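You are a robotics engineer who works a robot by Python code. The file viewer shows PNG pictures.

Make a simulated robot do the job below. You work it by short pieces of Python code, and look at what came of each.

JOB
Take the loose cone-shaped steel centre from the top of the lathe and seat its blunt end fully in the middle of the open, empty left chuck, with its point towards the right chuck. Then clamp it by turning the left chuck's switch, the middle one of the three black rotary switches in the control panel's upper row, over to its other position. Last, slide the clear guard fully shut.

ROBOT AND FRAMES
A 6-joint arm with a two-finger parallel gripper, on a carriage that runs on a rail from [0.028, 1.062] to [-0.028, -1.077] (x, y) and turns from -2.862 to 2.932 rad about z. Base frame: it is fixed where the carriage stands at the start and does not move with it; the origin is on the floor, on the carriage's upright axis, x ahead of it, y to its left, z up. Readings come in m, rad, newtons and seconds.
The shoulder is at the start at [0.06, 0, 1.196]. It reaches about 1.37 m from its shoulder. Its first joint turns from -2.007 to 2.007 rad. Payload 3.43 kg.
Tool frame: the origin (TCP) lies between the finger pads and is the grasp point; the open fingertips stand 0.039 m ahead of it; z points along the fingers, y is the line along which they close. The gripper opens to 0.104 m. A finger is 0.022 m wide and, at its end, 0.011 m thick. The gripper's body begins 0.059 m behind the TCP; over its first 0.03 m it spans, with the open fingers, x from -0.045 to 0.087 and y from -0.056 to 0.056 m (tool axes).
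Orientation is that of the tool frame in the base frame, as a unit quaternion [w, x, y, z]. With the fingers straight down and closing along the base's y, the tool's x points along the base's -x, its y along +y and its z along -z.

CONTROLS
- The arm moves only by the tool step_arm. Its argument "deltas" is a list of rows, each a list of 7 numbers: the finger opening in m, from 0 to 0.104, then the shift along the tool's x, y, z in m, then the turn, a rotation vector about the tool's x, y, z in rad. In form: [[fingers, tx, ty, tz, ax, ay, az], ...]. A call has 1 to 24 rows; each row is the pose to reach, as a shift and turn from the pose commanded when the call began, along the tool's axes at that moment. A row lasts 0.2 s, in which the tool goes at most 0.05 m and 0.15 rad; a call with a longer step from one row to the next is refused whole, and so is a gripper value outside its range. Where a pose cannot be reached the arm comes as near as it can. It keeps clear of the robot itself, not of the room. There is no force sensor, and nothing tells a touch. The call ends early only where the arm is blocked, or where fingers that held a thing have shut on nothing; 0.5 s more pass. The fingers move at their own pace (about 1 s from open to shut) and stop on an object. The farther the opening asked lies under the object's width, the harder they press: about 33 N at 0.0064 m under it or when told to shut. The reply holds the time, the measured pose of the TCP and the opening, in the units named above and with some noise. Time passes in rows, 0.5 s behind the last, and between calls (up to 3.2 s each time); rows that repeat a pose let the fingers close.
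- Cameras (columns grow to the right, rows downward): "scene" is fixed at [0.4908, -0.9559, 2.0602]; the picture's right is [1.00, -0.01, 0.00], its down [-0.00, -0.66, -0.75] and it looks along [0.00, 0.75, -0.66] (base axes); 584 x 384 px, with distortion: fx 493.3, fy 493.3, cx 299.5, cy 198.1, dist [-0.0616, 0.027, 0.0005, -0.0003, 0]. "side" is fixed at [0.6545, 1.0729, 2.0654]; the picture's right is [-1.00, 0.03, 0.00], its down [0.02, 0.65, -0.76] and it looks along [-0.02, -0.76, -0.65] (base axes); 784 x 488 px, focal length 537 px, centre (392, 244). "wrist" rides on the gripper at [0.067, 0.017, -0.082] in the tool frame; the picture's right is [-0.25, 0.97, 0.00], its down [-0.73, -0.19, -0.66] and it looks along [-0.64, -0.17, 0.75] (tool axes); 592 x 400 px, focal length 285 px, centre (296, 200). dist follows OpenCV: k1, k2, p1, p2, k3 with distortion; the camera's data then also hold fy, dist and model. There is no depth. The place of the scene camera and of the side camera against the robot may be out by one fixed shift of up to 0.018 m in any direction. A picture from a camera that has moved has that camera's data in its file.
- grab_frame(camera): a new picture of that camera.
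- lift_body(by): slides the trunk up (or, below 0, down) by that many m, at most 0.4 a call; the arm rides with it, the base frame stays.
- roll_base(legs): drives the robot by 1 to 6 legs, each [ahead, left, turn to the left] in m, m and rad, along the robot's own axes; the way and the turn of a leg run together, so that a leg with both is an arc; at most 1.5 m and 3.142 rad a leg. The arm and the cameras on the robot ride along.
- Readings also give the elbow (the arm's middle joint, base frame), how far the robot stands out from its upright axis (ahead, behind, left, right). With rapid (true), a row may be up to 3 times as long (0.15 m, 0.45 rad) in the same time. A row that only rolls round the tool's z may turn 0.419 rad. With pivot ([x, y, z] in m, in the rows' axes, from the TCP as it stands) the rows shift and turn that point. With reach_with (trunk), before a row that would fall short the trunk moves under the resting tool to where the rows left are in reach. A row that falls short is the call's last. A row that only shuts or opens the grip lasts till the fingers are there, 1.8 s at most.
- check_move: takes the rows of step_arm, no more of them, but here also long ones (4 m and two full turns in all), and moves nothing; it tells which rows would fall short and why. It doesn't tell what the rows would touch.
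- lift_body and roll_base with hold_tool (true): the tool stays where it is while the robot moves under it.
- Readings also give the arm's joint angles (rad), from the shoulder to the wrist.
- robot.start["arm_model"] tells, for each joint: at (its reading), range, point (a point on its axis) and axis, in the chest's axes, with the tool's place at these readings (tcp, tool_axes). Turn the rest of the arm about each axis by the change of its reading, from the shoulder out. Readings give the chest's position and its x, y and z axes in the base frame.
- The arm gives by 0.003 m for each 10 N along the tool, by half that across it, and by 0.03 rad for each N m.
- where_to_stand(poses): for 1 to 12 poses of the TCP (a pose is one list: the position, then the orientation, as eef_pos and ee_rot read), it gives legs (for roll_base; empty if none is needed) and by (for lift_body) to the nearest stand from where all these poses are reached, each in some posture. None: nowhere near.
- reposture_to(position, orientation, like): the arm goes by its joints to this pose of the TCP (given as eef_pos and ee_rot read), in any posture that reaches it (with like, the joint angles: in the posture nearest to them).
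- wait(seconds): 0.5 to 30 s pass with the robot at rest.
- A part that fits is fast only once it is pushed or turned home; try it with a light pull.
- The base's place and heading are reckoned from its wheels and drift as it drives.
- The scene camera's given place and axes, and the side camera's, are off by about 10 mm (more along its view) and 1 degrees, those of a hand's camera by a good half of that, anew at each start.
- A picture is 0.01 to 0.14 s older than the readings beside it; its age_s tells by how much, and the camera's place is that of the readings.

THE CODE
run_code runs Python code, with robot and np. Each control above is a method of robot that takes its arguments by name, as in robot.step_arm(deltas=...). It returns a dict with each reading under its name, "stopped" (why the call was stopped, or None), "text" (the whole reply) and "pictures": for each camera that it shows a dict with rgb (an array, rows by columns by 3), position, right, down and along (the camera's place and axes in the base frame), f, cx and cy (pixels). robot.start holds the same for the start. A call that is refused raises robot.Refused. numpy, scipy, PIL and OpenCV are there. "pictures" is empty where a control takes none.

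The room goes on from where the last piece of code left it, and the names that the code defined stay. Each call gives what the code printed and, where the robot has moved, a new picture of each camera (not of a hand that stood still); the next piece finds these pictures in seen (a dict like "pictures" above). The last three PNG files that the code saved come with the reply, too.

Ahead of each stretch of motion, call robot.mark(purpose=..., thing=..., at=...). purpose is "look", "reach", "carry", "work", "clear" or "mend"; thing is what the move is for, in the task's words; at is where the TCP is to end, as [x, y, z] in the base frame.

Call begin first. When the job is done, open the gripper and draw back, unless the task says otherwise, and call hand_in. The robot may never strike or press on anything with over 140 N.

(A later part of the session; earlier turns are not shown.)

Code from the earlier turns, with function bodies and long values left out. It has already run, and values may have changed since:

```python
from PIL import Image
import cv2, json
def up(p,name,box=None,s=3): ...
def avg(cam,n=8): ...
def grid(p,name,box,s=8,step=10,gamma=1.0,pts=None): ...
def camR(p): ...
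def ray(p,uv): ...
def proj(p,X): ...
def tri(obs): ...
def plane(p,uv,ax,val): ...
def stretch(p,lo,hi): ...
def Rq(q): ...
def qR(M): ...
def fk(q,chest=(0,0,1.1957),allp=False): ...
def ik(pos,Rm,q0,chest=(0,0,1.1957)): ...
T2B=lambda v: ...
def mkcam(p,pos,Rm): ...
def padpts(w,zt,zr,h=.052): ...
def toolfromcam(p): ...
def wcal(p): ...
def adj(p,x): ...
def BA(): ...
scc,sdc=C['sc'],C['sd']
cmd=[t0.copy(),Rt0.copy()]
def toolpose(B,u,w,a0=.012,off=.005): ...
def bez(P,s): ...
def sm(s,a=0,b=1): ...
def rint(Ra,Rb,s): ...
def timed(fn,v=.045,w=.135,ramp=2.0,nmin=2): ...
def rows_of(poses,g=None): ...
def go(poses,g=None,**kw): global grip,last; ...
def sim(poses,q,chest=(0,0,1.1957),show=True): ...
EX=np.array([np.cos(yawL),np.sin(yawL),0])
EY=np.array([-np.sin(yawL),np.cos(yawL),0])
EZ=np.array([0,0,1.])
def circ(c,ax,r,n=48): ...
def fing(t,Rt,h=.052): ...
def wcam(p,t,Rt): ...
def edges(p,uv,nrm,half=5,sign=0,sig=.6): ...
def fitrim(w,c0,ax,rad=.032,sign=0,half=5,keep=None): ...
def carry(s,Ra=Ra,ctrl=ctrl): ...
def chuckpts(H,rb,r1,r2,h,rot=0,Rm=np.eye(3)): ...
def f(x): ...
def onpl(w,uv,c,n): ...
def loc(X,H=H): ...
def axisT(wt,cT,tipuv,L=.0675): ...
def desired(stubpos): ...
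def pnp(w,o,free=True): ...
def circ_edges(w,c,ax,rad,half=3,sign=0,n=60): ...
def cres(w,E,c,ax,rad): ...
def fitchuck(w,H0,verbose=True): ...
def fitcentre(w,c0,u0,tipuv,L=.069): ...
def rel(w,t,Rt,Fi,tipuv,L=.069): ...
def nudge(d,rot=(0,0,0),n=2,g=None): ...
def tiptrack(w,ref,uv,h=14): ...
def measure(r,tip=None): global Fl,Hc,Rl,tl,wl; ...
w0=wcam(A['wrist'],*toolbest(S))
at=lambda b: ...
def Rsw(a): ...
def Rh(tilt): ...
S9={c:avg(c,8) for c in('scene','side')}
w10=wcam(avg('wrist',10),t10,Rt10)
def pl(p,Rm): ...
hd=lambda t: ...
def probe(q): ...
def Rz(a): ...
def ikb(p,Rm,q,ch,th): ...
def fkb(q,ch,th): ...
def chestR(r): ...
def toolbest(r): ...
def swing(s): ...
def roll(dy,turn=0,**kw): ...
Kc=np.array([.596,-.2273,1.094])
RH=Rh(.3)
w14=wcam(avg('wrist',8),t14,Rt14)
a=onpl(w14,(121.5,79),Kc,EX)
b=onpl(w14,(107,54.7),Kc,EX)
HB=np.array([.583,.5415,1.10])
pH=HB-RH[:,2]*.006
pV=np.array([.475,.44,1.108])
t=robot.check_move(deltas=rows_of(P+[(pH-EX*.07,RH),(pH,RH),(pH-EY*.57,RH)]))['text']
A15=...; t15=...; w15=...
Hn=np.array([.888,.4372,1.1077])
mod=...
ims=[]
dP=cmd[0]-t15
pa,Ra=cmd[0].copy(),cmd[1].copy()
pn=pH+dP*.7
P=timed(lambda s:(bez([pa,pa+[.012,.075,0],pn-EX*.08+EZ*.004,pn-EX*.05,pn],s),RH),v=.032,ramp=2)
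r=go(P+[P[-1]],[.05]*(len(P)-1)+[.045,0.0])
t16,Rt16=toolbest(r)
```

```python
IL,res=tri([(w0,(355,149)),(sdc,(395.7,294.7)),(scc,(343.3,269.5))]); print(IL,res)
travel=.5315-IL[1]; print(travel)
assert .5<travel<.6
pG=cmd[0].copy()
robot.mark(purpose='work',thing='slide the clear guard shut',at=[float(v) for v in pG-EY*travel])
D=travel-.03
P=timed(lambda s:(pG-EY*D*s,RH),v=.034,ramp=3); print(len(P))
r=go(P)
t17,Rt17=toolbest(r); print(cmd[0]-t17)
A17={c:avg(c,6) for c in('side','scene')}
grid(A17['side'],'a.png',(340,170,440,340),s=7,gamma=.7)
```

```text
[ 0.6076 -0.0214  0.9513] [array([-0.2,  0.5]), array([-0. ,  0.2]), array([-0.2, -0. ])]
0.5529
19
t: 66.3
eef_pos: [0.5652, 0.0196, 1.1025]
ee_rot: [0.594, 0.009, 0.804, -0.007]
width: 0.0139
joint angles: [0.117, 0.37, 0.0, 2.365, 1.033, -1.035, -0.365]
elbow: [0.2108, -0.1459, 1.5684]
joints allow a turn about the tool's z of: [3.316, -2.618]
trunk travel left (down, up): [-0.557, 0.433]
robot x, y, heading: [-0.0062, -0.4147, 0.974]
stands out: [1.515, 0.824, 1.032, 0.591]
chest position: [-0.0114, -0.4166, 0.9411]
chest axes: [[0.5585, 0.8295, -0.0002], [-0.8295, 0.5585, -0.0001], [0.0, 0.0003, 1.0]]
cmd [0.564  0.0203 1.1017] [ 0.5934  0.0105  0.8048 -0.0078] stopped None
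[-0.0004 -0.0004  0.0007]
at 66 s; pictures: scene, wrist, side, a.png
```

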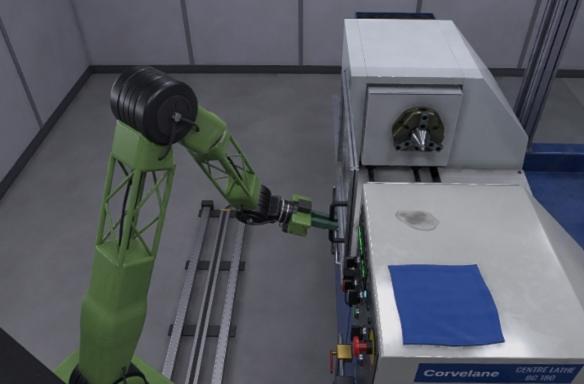

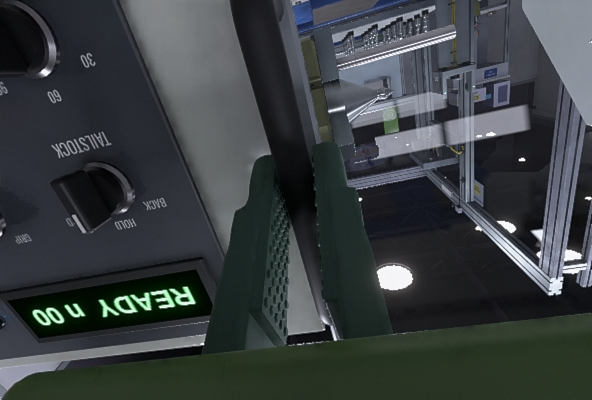

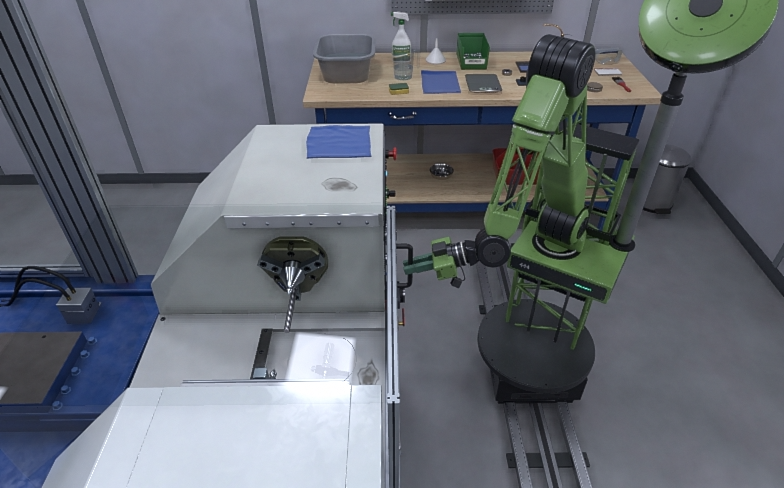

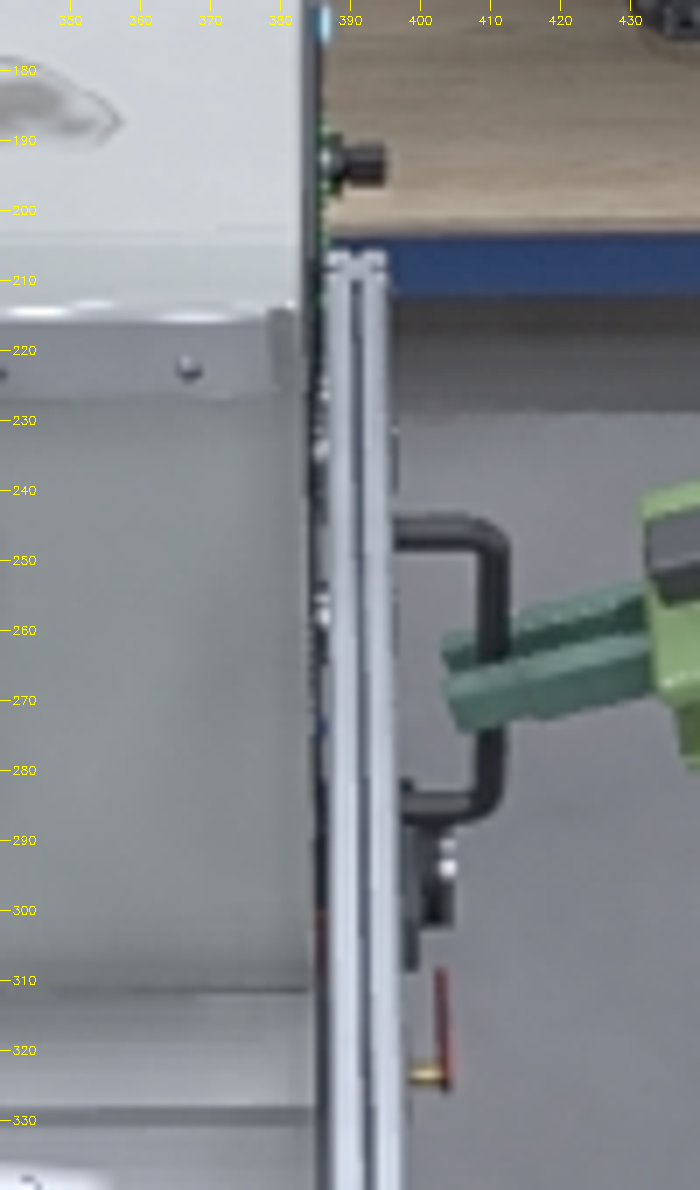

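```python
for st_ in(.016,.008,.008,.007,.007):
    pa=cmd[0].copy(); n=3 if st_>.01 else 2
    r=go([(pa-EY*st_*(i+1)/n,RH) for i in range(n)]); tl,Rl=toolbest(r); lag=(tl-cmd[0])@EY; print('LAG',lag,tl)
    if lag>.003 or r['stopped']: break
A18={c:avg(c,8) for c in('side','scene','wrist')}
grid(A18['scene'],'a.png',(315,160,385,310),s=8,gamma=.6)
```

```text
t: 67.2
eef_pos: [0.5638, 0.0035, 1.101]
ee_rot: [0.594, 0.008, 0.804, -0.006]
width: 0.0139
joint angles: [0.138, 0.358, 0.0, 2.389, 1.005, -1.035, -0.346]
elbow: [0.2141, -0.1547, 1.5737]
joints allow a turn about the tool's z of: [3.316, -2.618]
trunk travel left (down, up): [-0.557, 0.433]
robot x, y, heading: [-0.0062, -0.4148, 0.974]
stands out: [1.515, 0.824, 1.032, 0.591]
chest position: [-0.0114, -0.4168, 0.9411]
chest axes: [[0.5587, 0.8294, -0.0001], [-0.8294, 0.5587, 0.0], [0.0, 0.0001, 1.0]]
cmd [0.5636 0.0043 1.1017] [ 0.5934  0.0105  0.8048 -0.0078] stopped None
LAG -0.00017550446562755994 [0.564  0.0041 1.1011]
t: 68.0
eef_pos: [0.5639, -0.0065, 1.1018]
ee_rot: [0.594, 0.01, 0.804, -0.007]
width: 0.0139
joint angles: [0.15, 0.353, 0.0, 2.403, 0.991, -1.037, -0.337]
elbow: [0.214, -0.1589, 1.5762]
joints allow a turn about the tool's z of: [3.316, -2.618]
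trunk travel left (down, up): [-0.557, 0.433]
robot x, y, heading: [-0.0062, -0.4149, 0.974]
stands out: [1.514, 0.823, 1.032, 0.592]
chest position: [-0.0114, -0.4171, 0.9411]
chest axes: [[0.5591, 0.8291, 0.0002], [-0.8291, 0.5591, 0.0001], [0.0, -0.0002, 1.0]]
cmd [ 0.5634 -0.0037  1.1017] [ 0.5934  0.0105  0.8048 -0.0078] stopped None
LAG -0.002390068650067149 [ 0.5641 -0.0061  1.1011]
t: 68.6
eef_pos: [0.5647, -0.008, 1.1023]
ee_rot: [0.593, 0.008, 0.805, -0.006]
width: 0.0139
joint angles: [0.155, 0.349, 0.0, 2.409, 0.981, -1.033, -0.332]
elbow: [0.213, -0.1662, 1.5736]
joints allow a turn about the tool's z of: [3.316, -2.618]
trunk travel left (down, up): [-0.557, 0.433]
robot x, y, heading: [-0.0062, -0.4144, 0.976]
stands out: [1.515, 0.824, 1.03, 0.591]
chest position: [-0.0104, -0.4161, 0.9423]
chest axes: [[0.5576, 0.8301, -0.0008], [-0.8301, 0.5576, -0.0004], [0.0001, 0.0009, 1.0]]
cmd [ 0.5632 -0.0117  1.1017] [ 0.5934  0.0105  0.8048 -0.0078] stopped None
LAG 0.004430796705748817 [ 0.5641 -0.0073  1.1019]
at 69 s; pictures: scene, wrist, side, a.png
```

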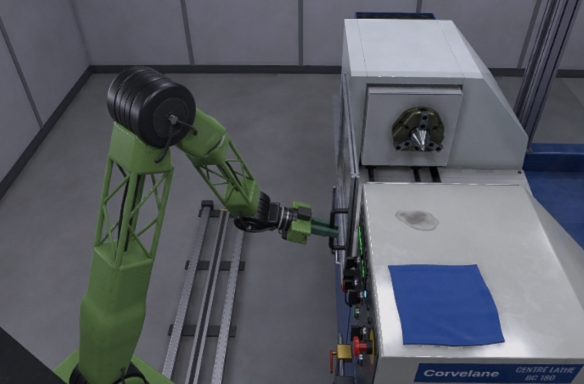

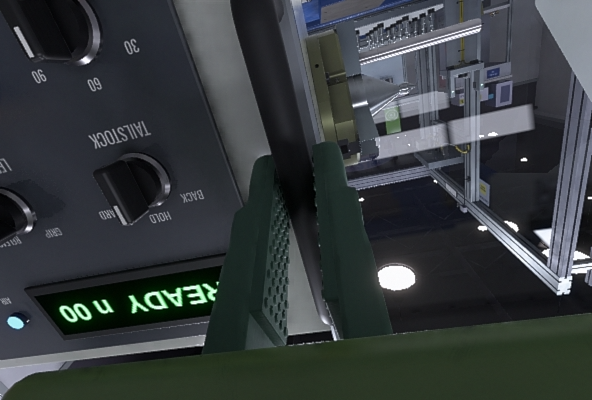

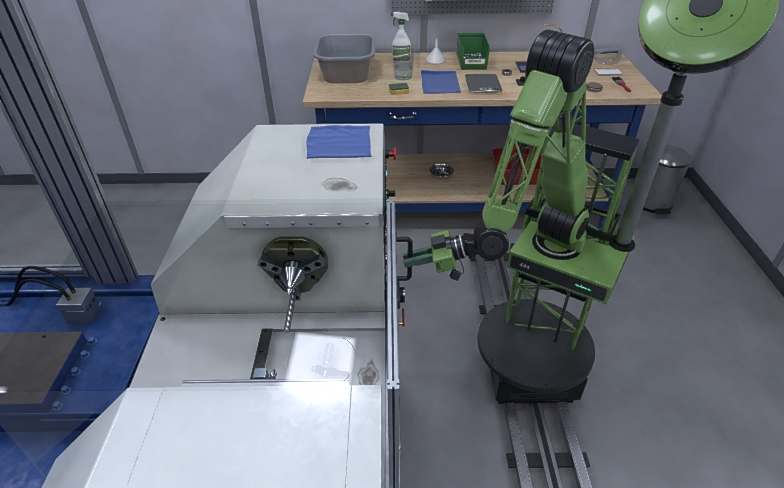

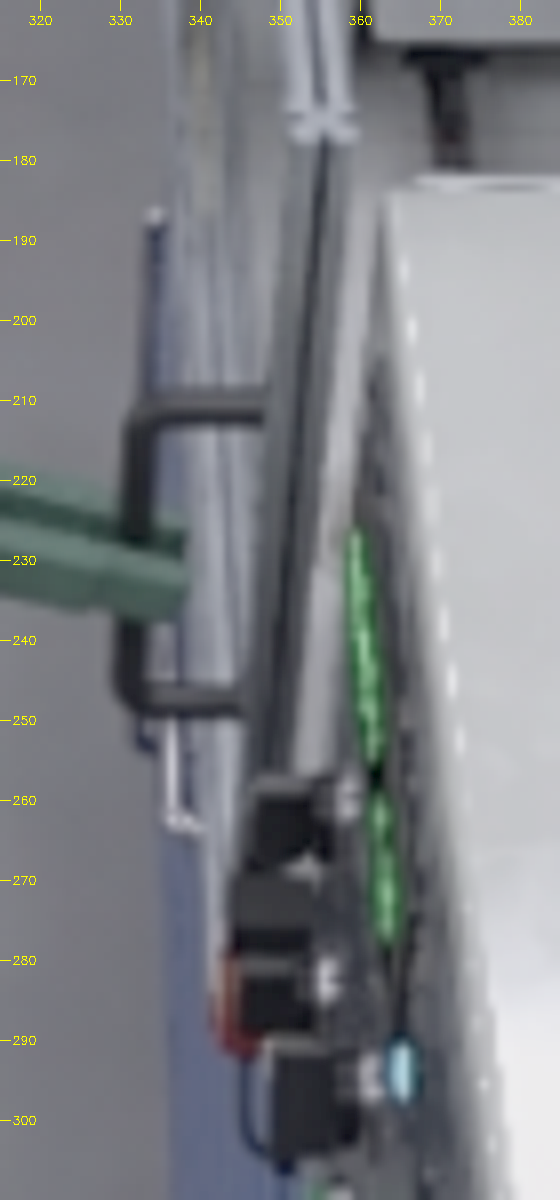

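```python
pa=cmd[0]+EY*.004; pE=pa-EX*.12+EY*.02+EZ*.03
robot.mark(purpose='clear',thing="clear guard's handle",at=[float(v) for v in pE])
P=[(pa,RH),(pa,RH)]+timed(lambda s:(bez([pa,pa-EX*.06+EZ*.01,pE],s),RH),v=.035,ramp=2)
gs=[0,.04,.04,.05]+list(np.linspace(.07,.104,len(P)-4))
t=robot.check_move(deltas=rows_of(P,gs))['text']; print(t)
if t.startswith('every'):
    r=go(P,gs)
    A19={c:avg(c,8) for c in('side','scene','wrist')}; t19,Rt19=toolbest(r); w19=wcam(A19['wrist'],t19,Rt19)
    im=np.concatenate([A18['scene']['rgb'][95:310,315:460],A19['scene']['rgb'][95:310,315:460]],1); up((255*(im/255)**.7).astype(np.uint8),'a.png',s=5)
    im=np.concatenate([A18['side']['rgb'][185:405,360:430],A19['side']['rgb'][185:405,360:430]],1); up(im,'b.png',s=5)
    grid(w19,'c.png',(0,0,592,400),s=3,gamma=.6,step=50,pts=proj(w19,[tl+Rl[:,2]*.006+EZ*z for z in np.arange(-.06,.061,.01)]))
    for c,(y0,y1,x0,x1) in(('scene',(168,216,328,362)),('side',(194,250,384,416))):
        print(c,cv2.phaseCorrelate(A18[c]['rgbf'][y0:y1,x0:x1].mean(2),A19[c]['rgbf'][y0:y1,x0:x1].mean(2)))
```

```text
every row is in reach
t: 71.1
eef_pos: [0.4439, 0.015, 1.1308]
ee_rot: [0.594, 0.011, 0.804, -0.007]
width: 0.1035
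joint angles: [-0.084, 0.255, 0.0, 2.478, 1.239, -1.108, -0.403]
elbow: [0.1315, -0.1732, 1.5999]
joints allow a turn about the tool's z of: [3.316, -2.618]
trunk travel left (down, up): [-0.557, 0.433]
robot x, y, heading: [-0.0063, -0.4147, 0.974]
stands out: [1.515, 0.824, 1.032, 0.591]
chest position: [-0.01, -0.4167, 0.9408]
chest axes: [[0.5587, 0.8294, -0.0001], [-0.8294, 0.5587, 0.0], [0.0001, 0.0, 1.0]]
cmd [0.4438 0.0154 1.1317] [ 0.5934  0.0105  0.8048 -0.0078] stopped None
scene ((0.028749999719565267, -0.008359234043730623), 0.9981678655385137)
side ((-0.030410960424074318, -0.02969545505760607), 0.9935433059764571)
at 71 s; pictures: scene, wrist, side, a.png, b.png, c.png
```

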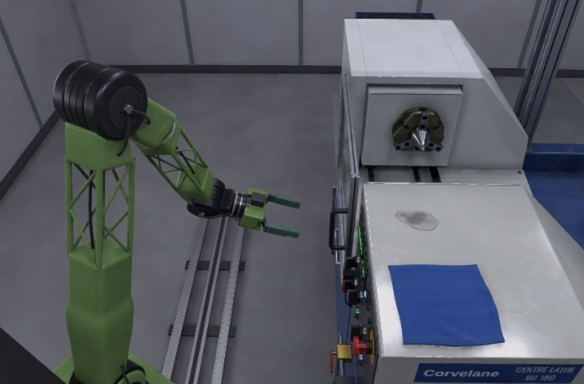

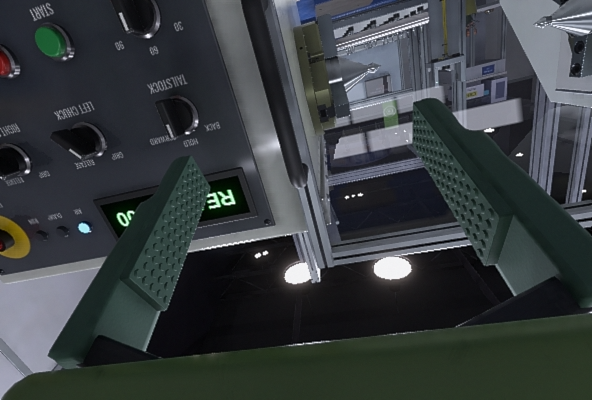

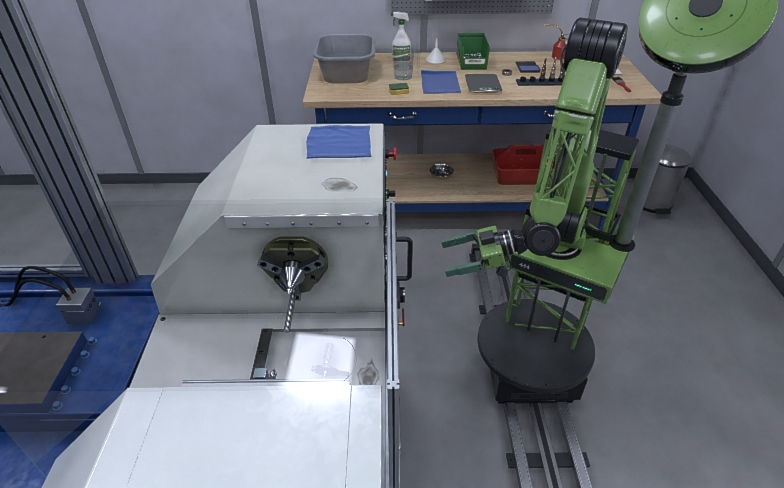

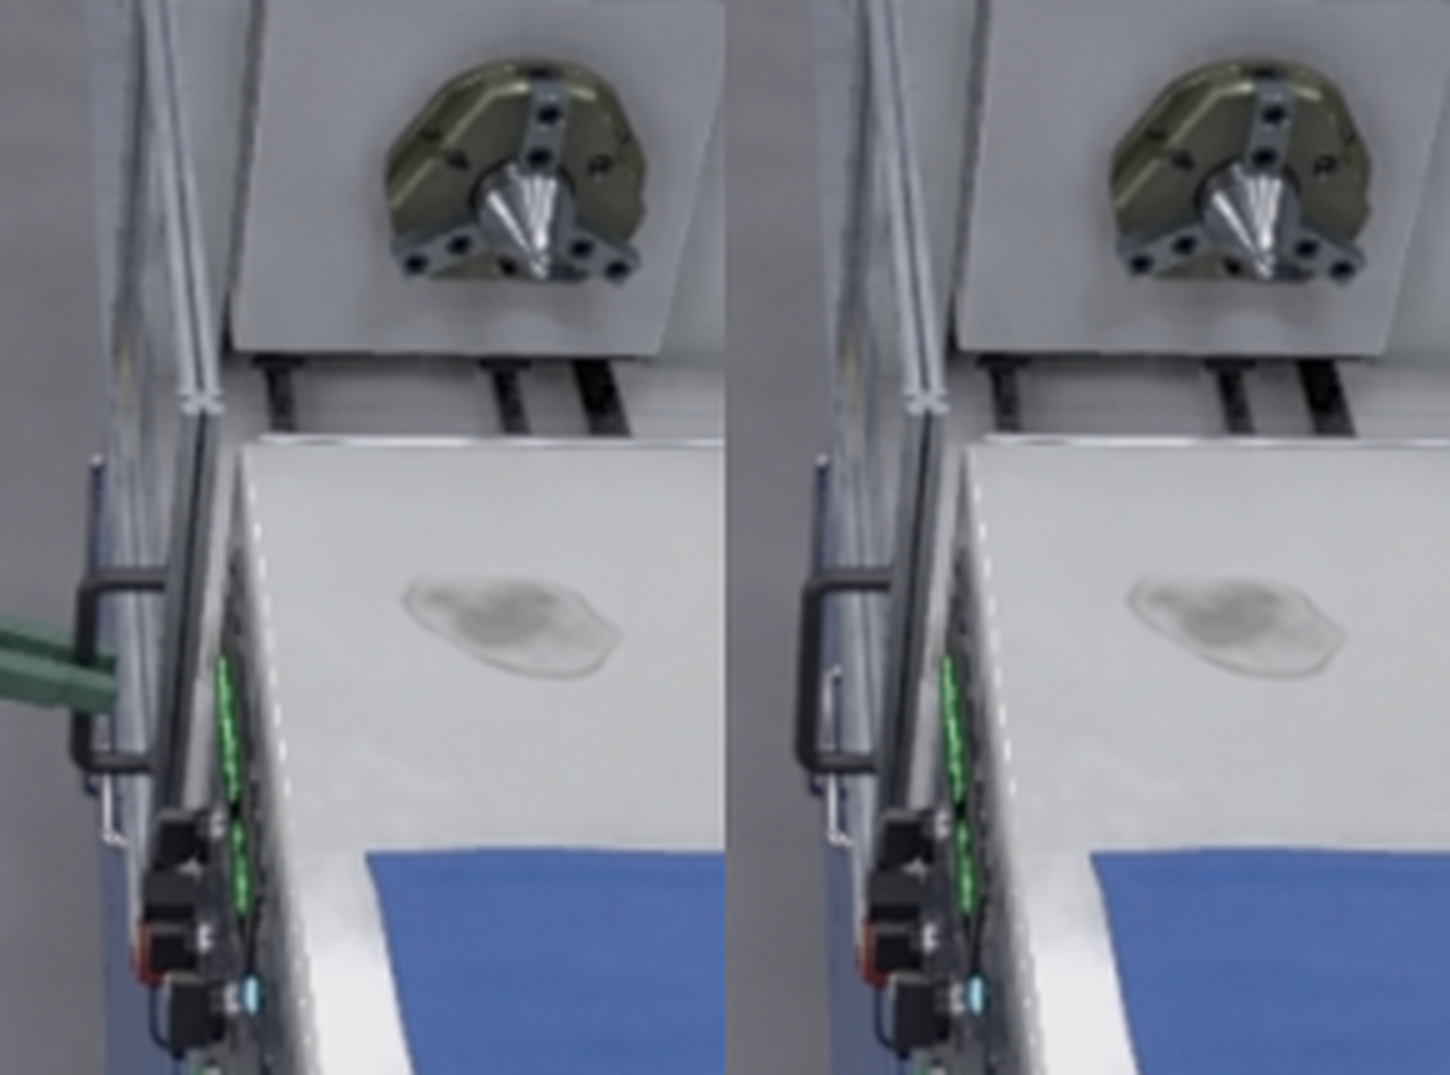

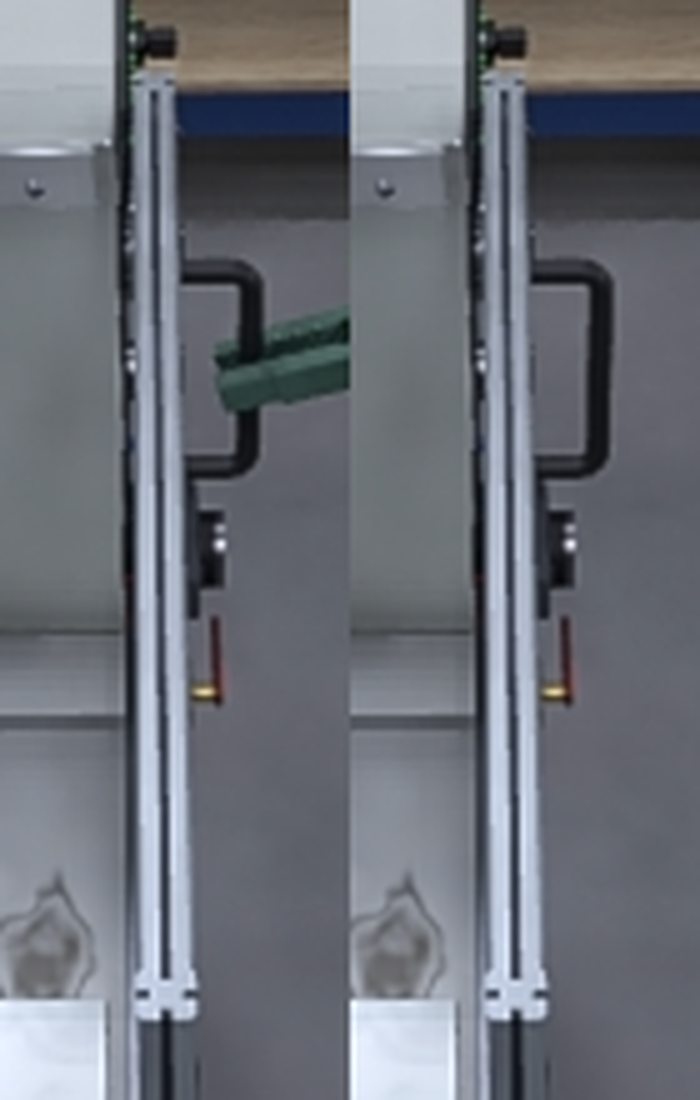

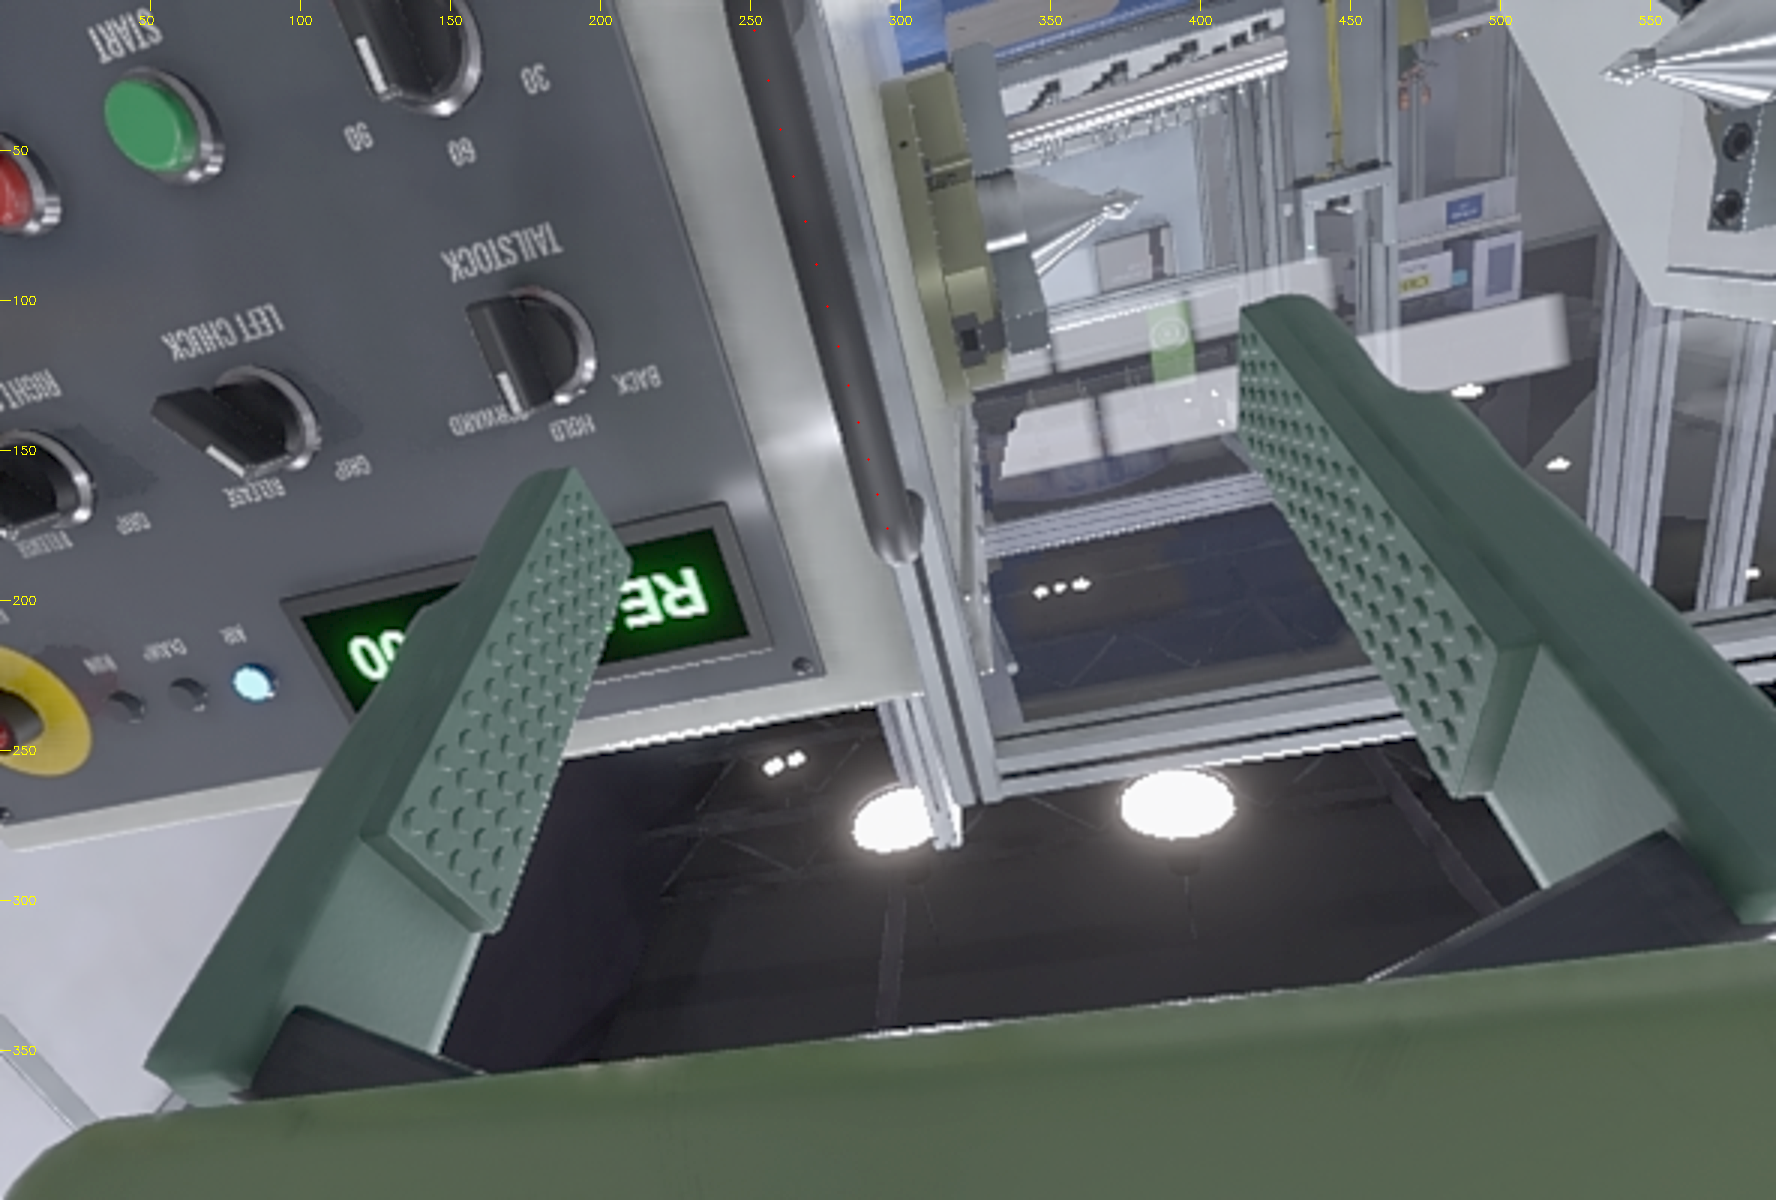

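Request:
hand_in()

```text
Handed in.
```

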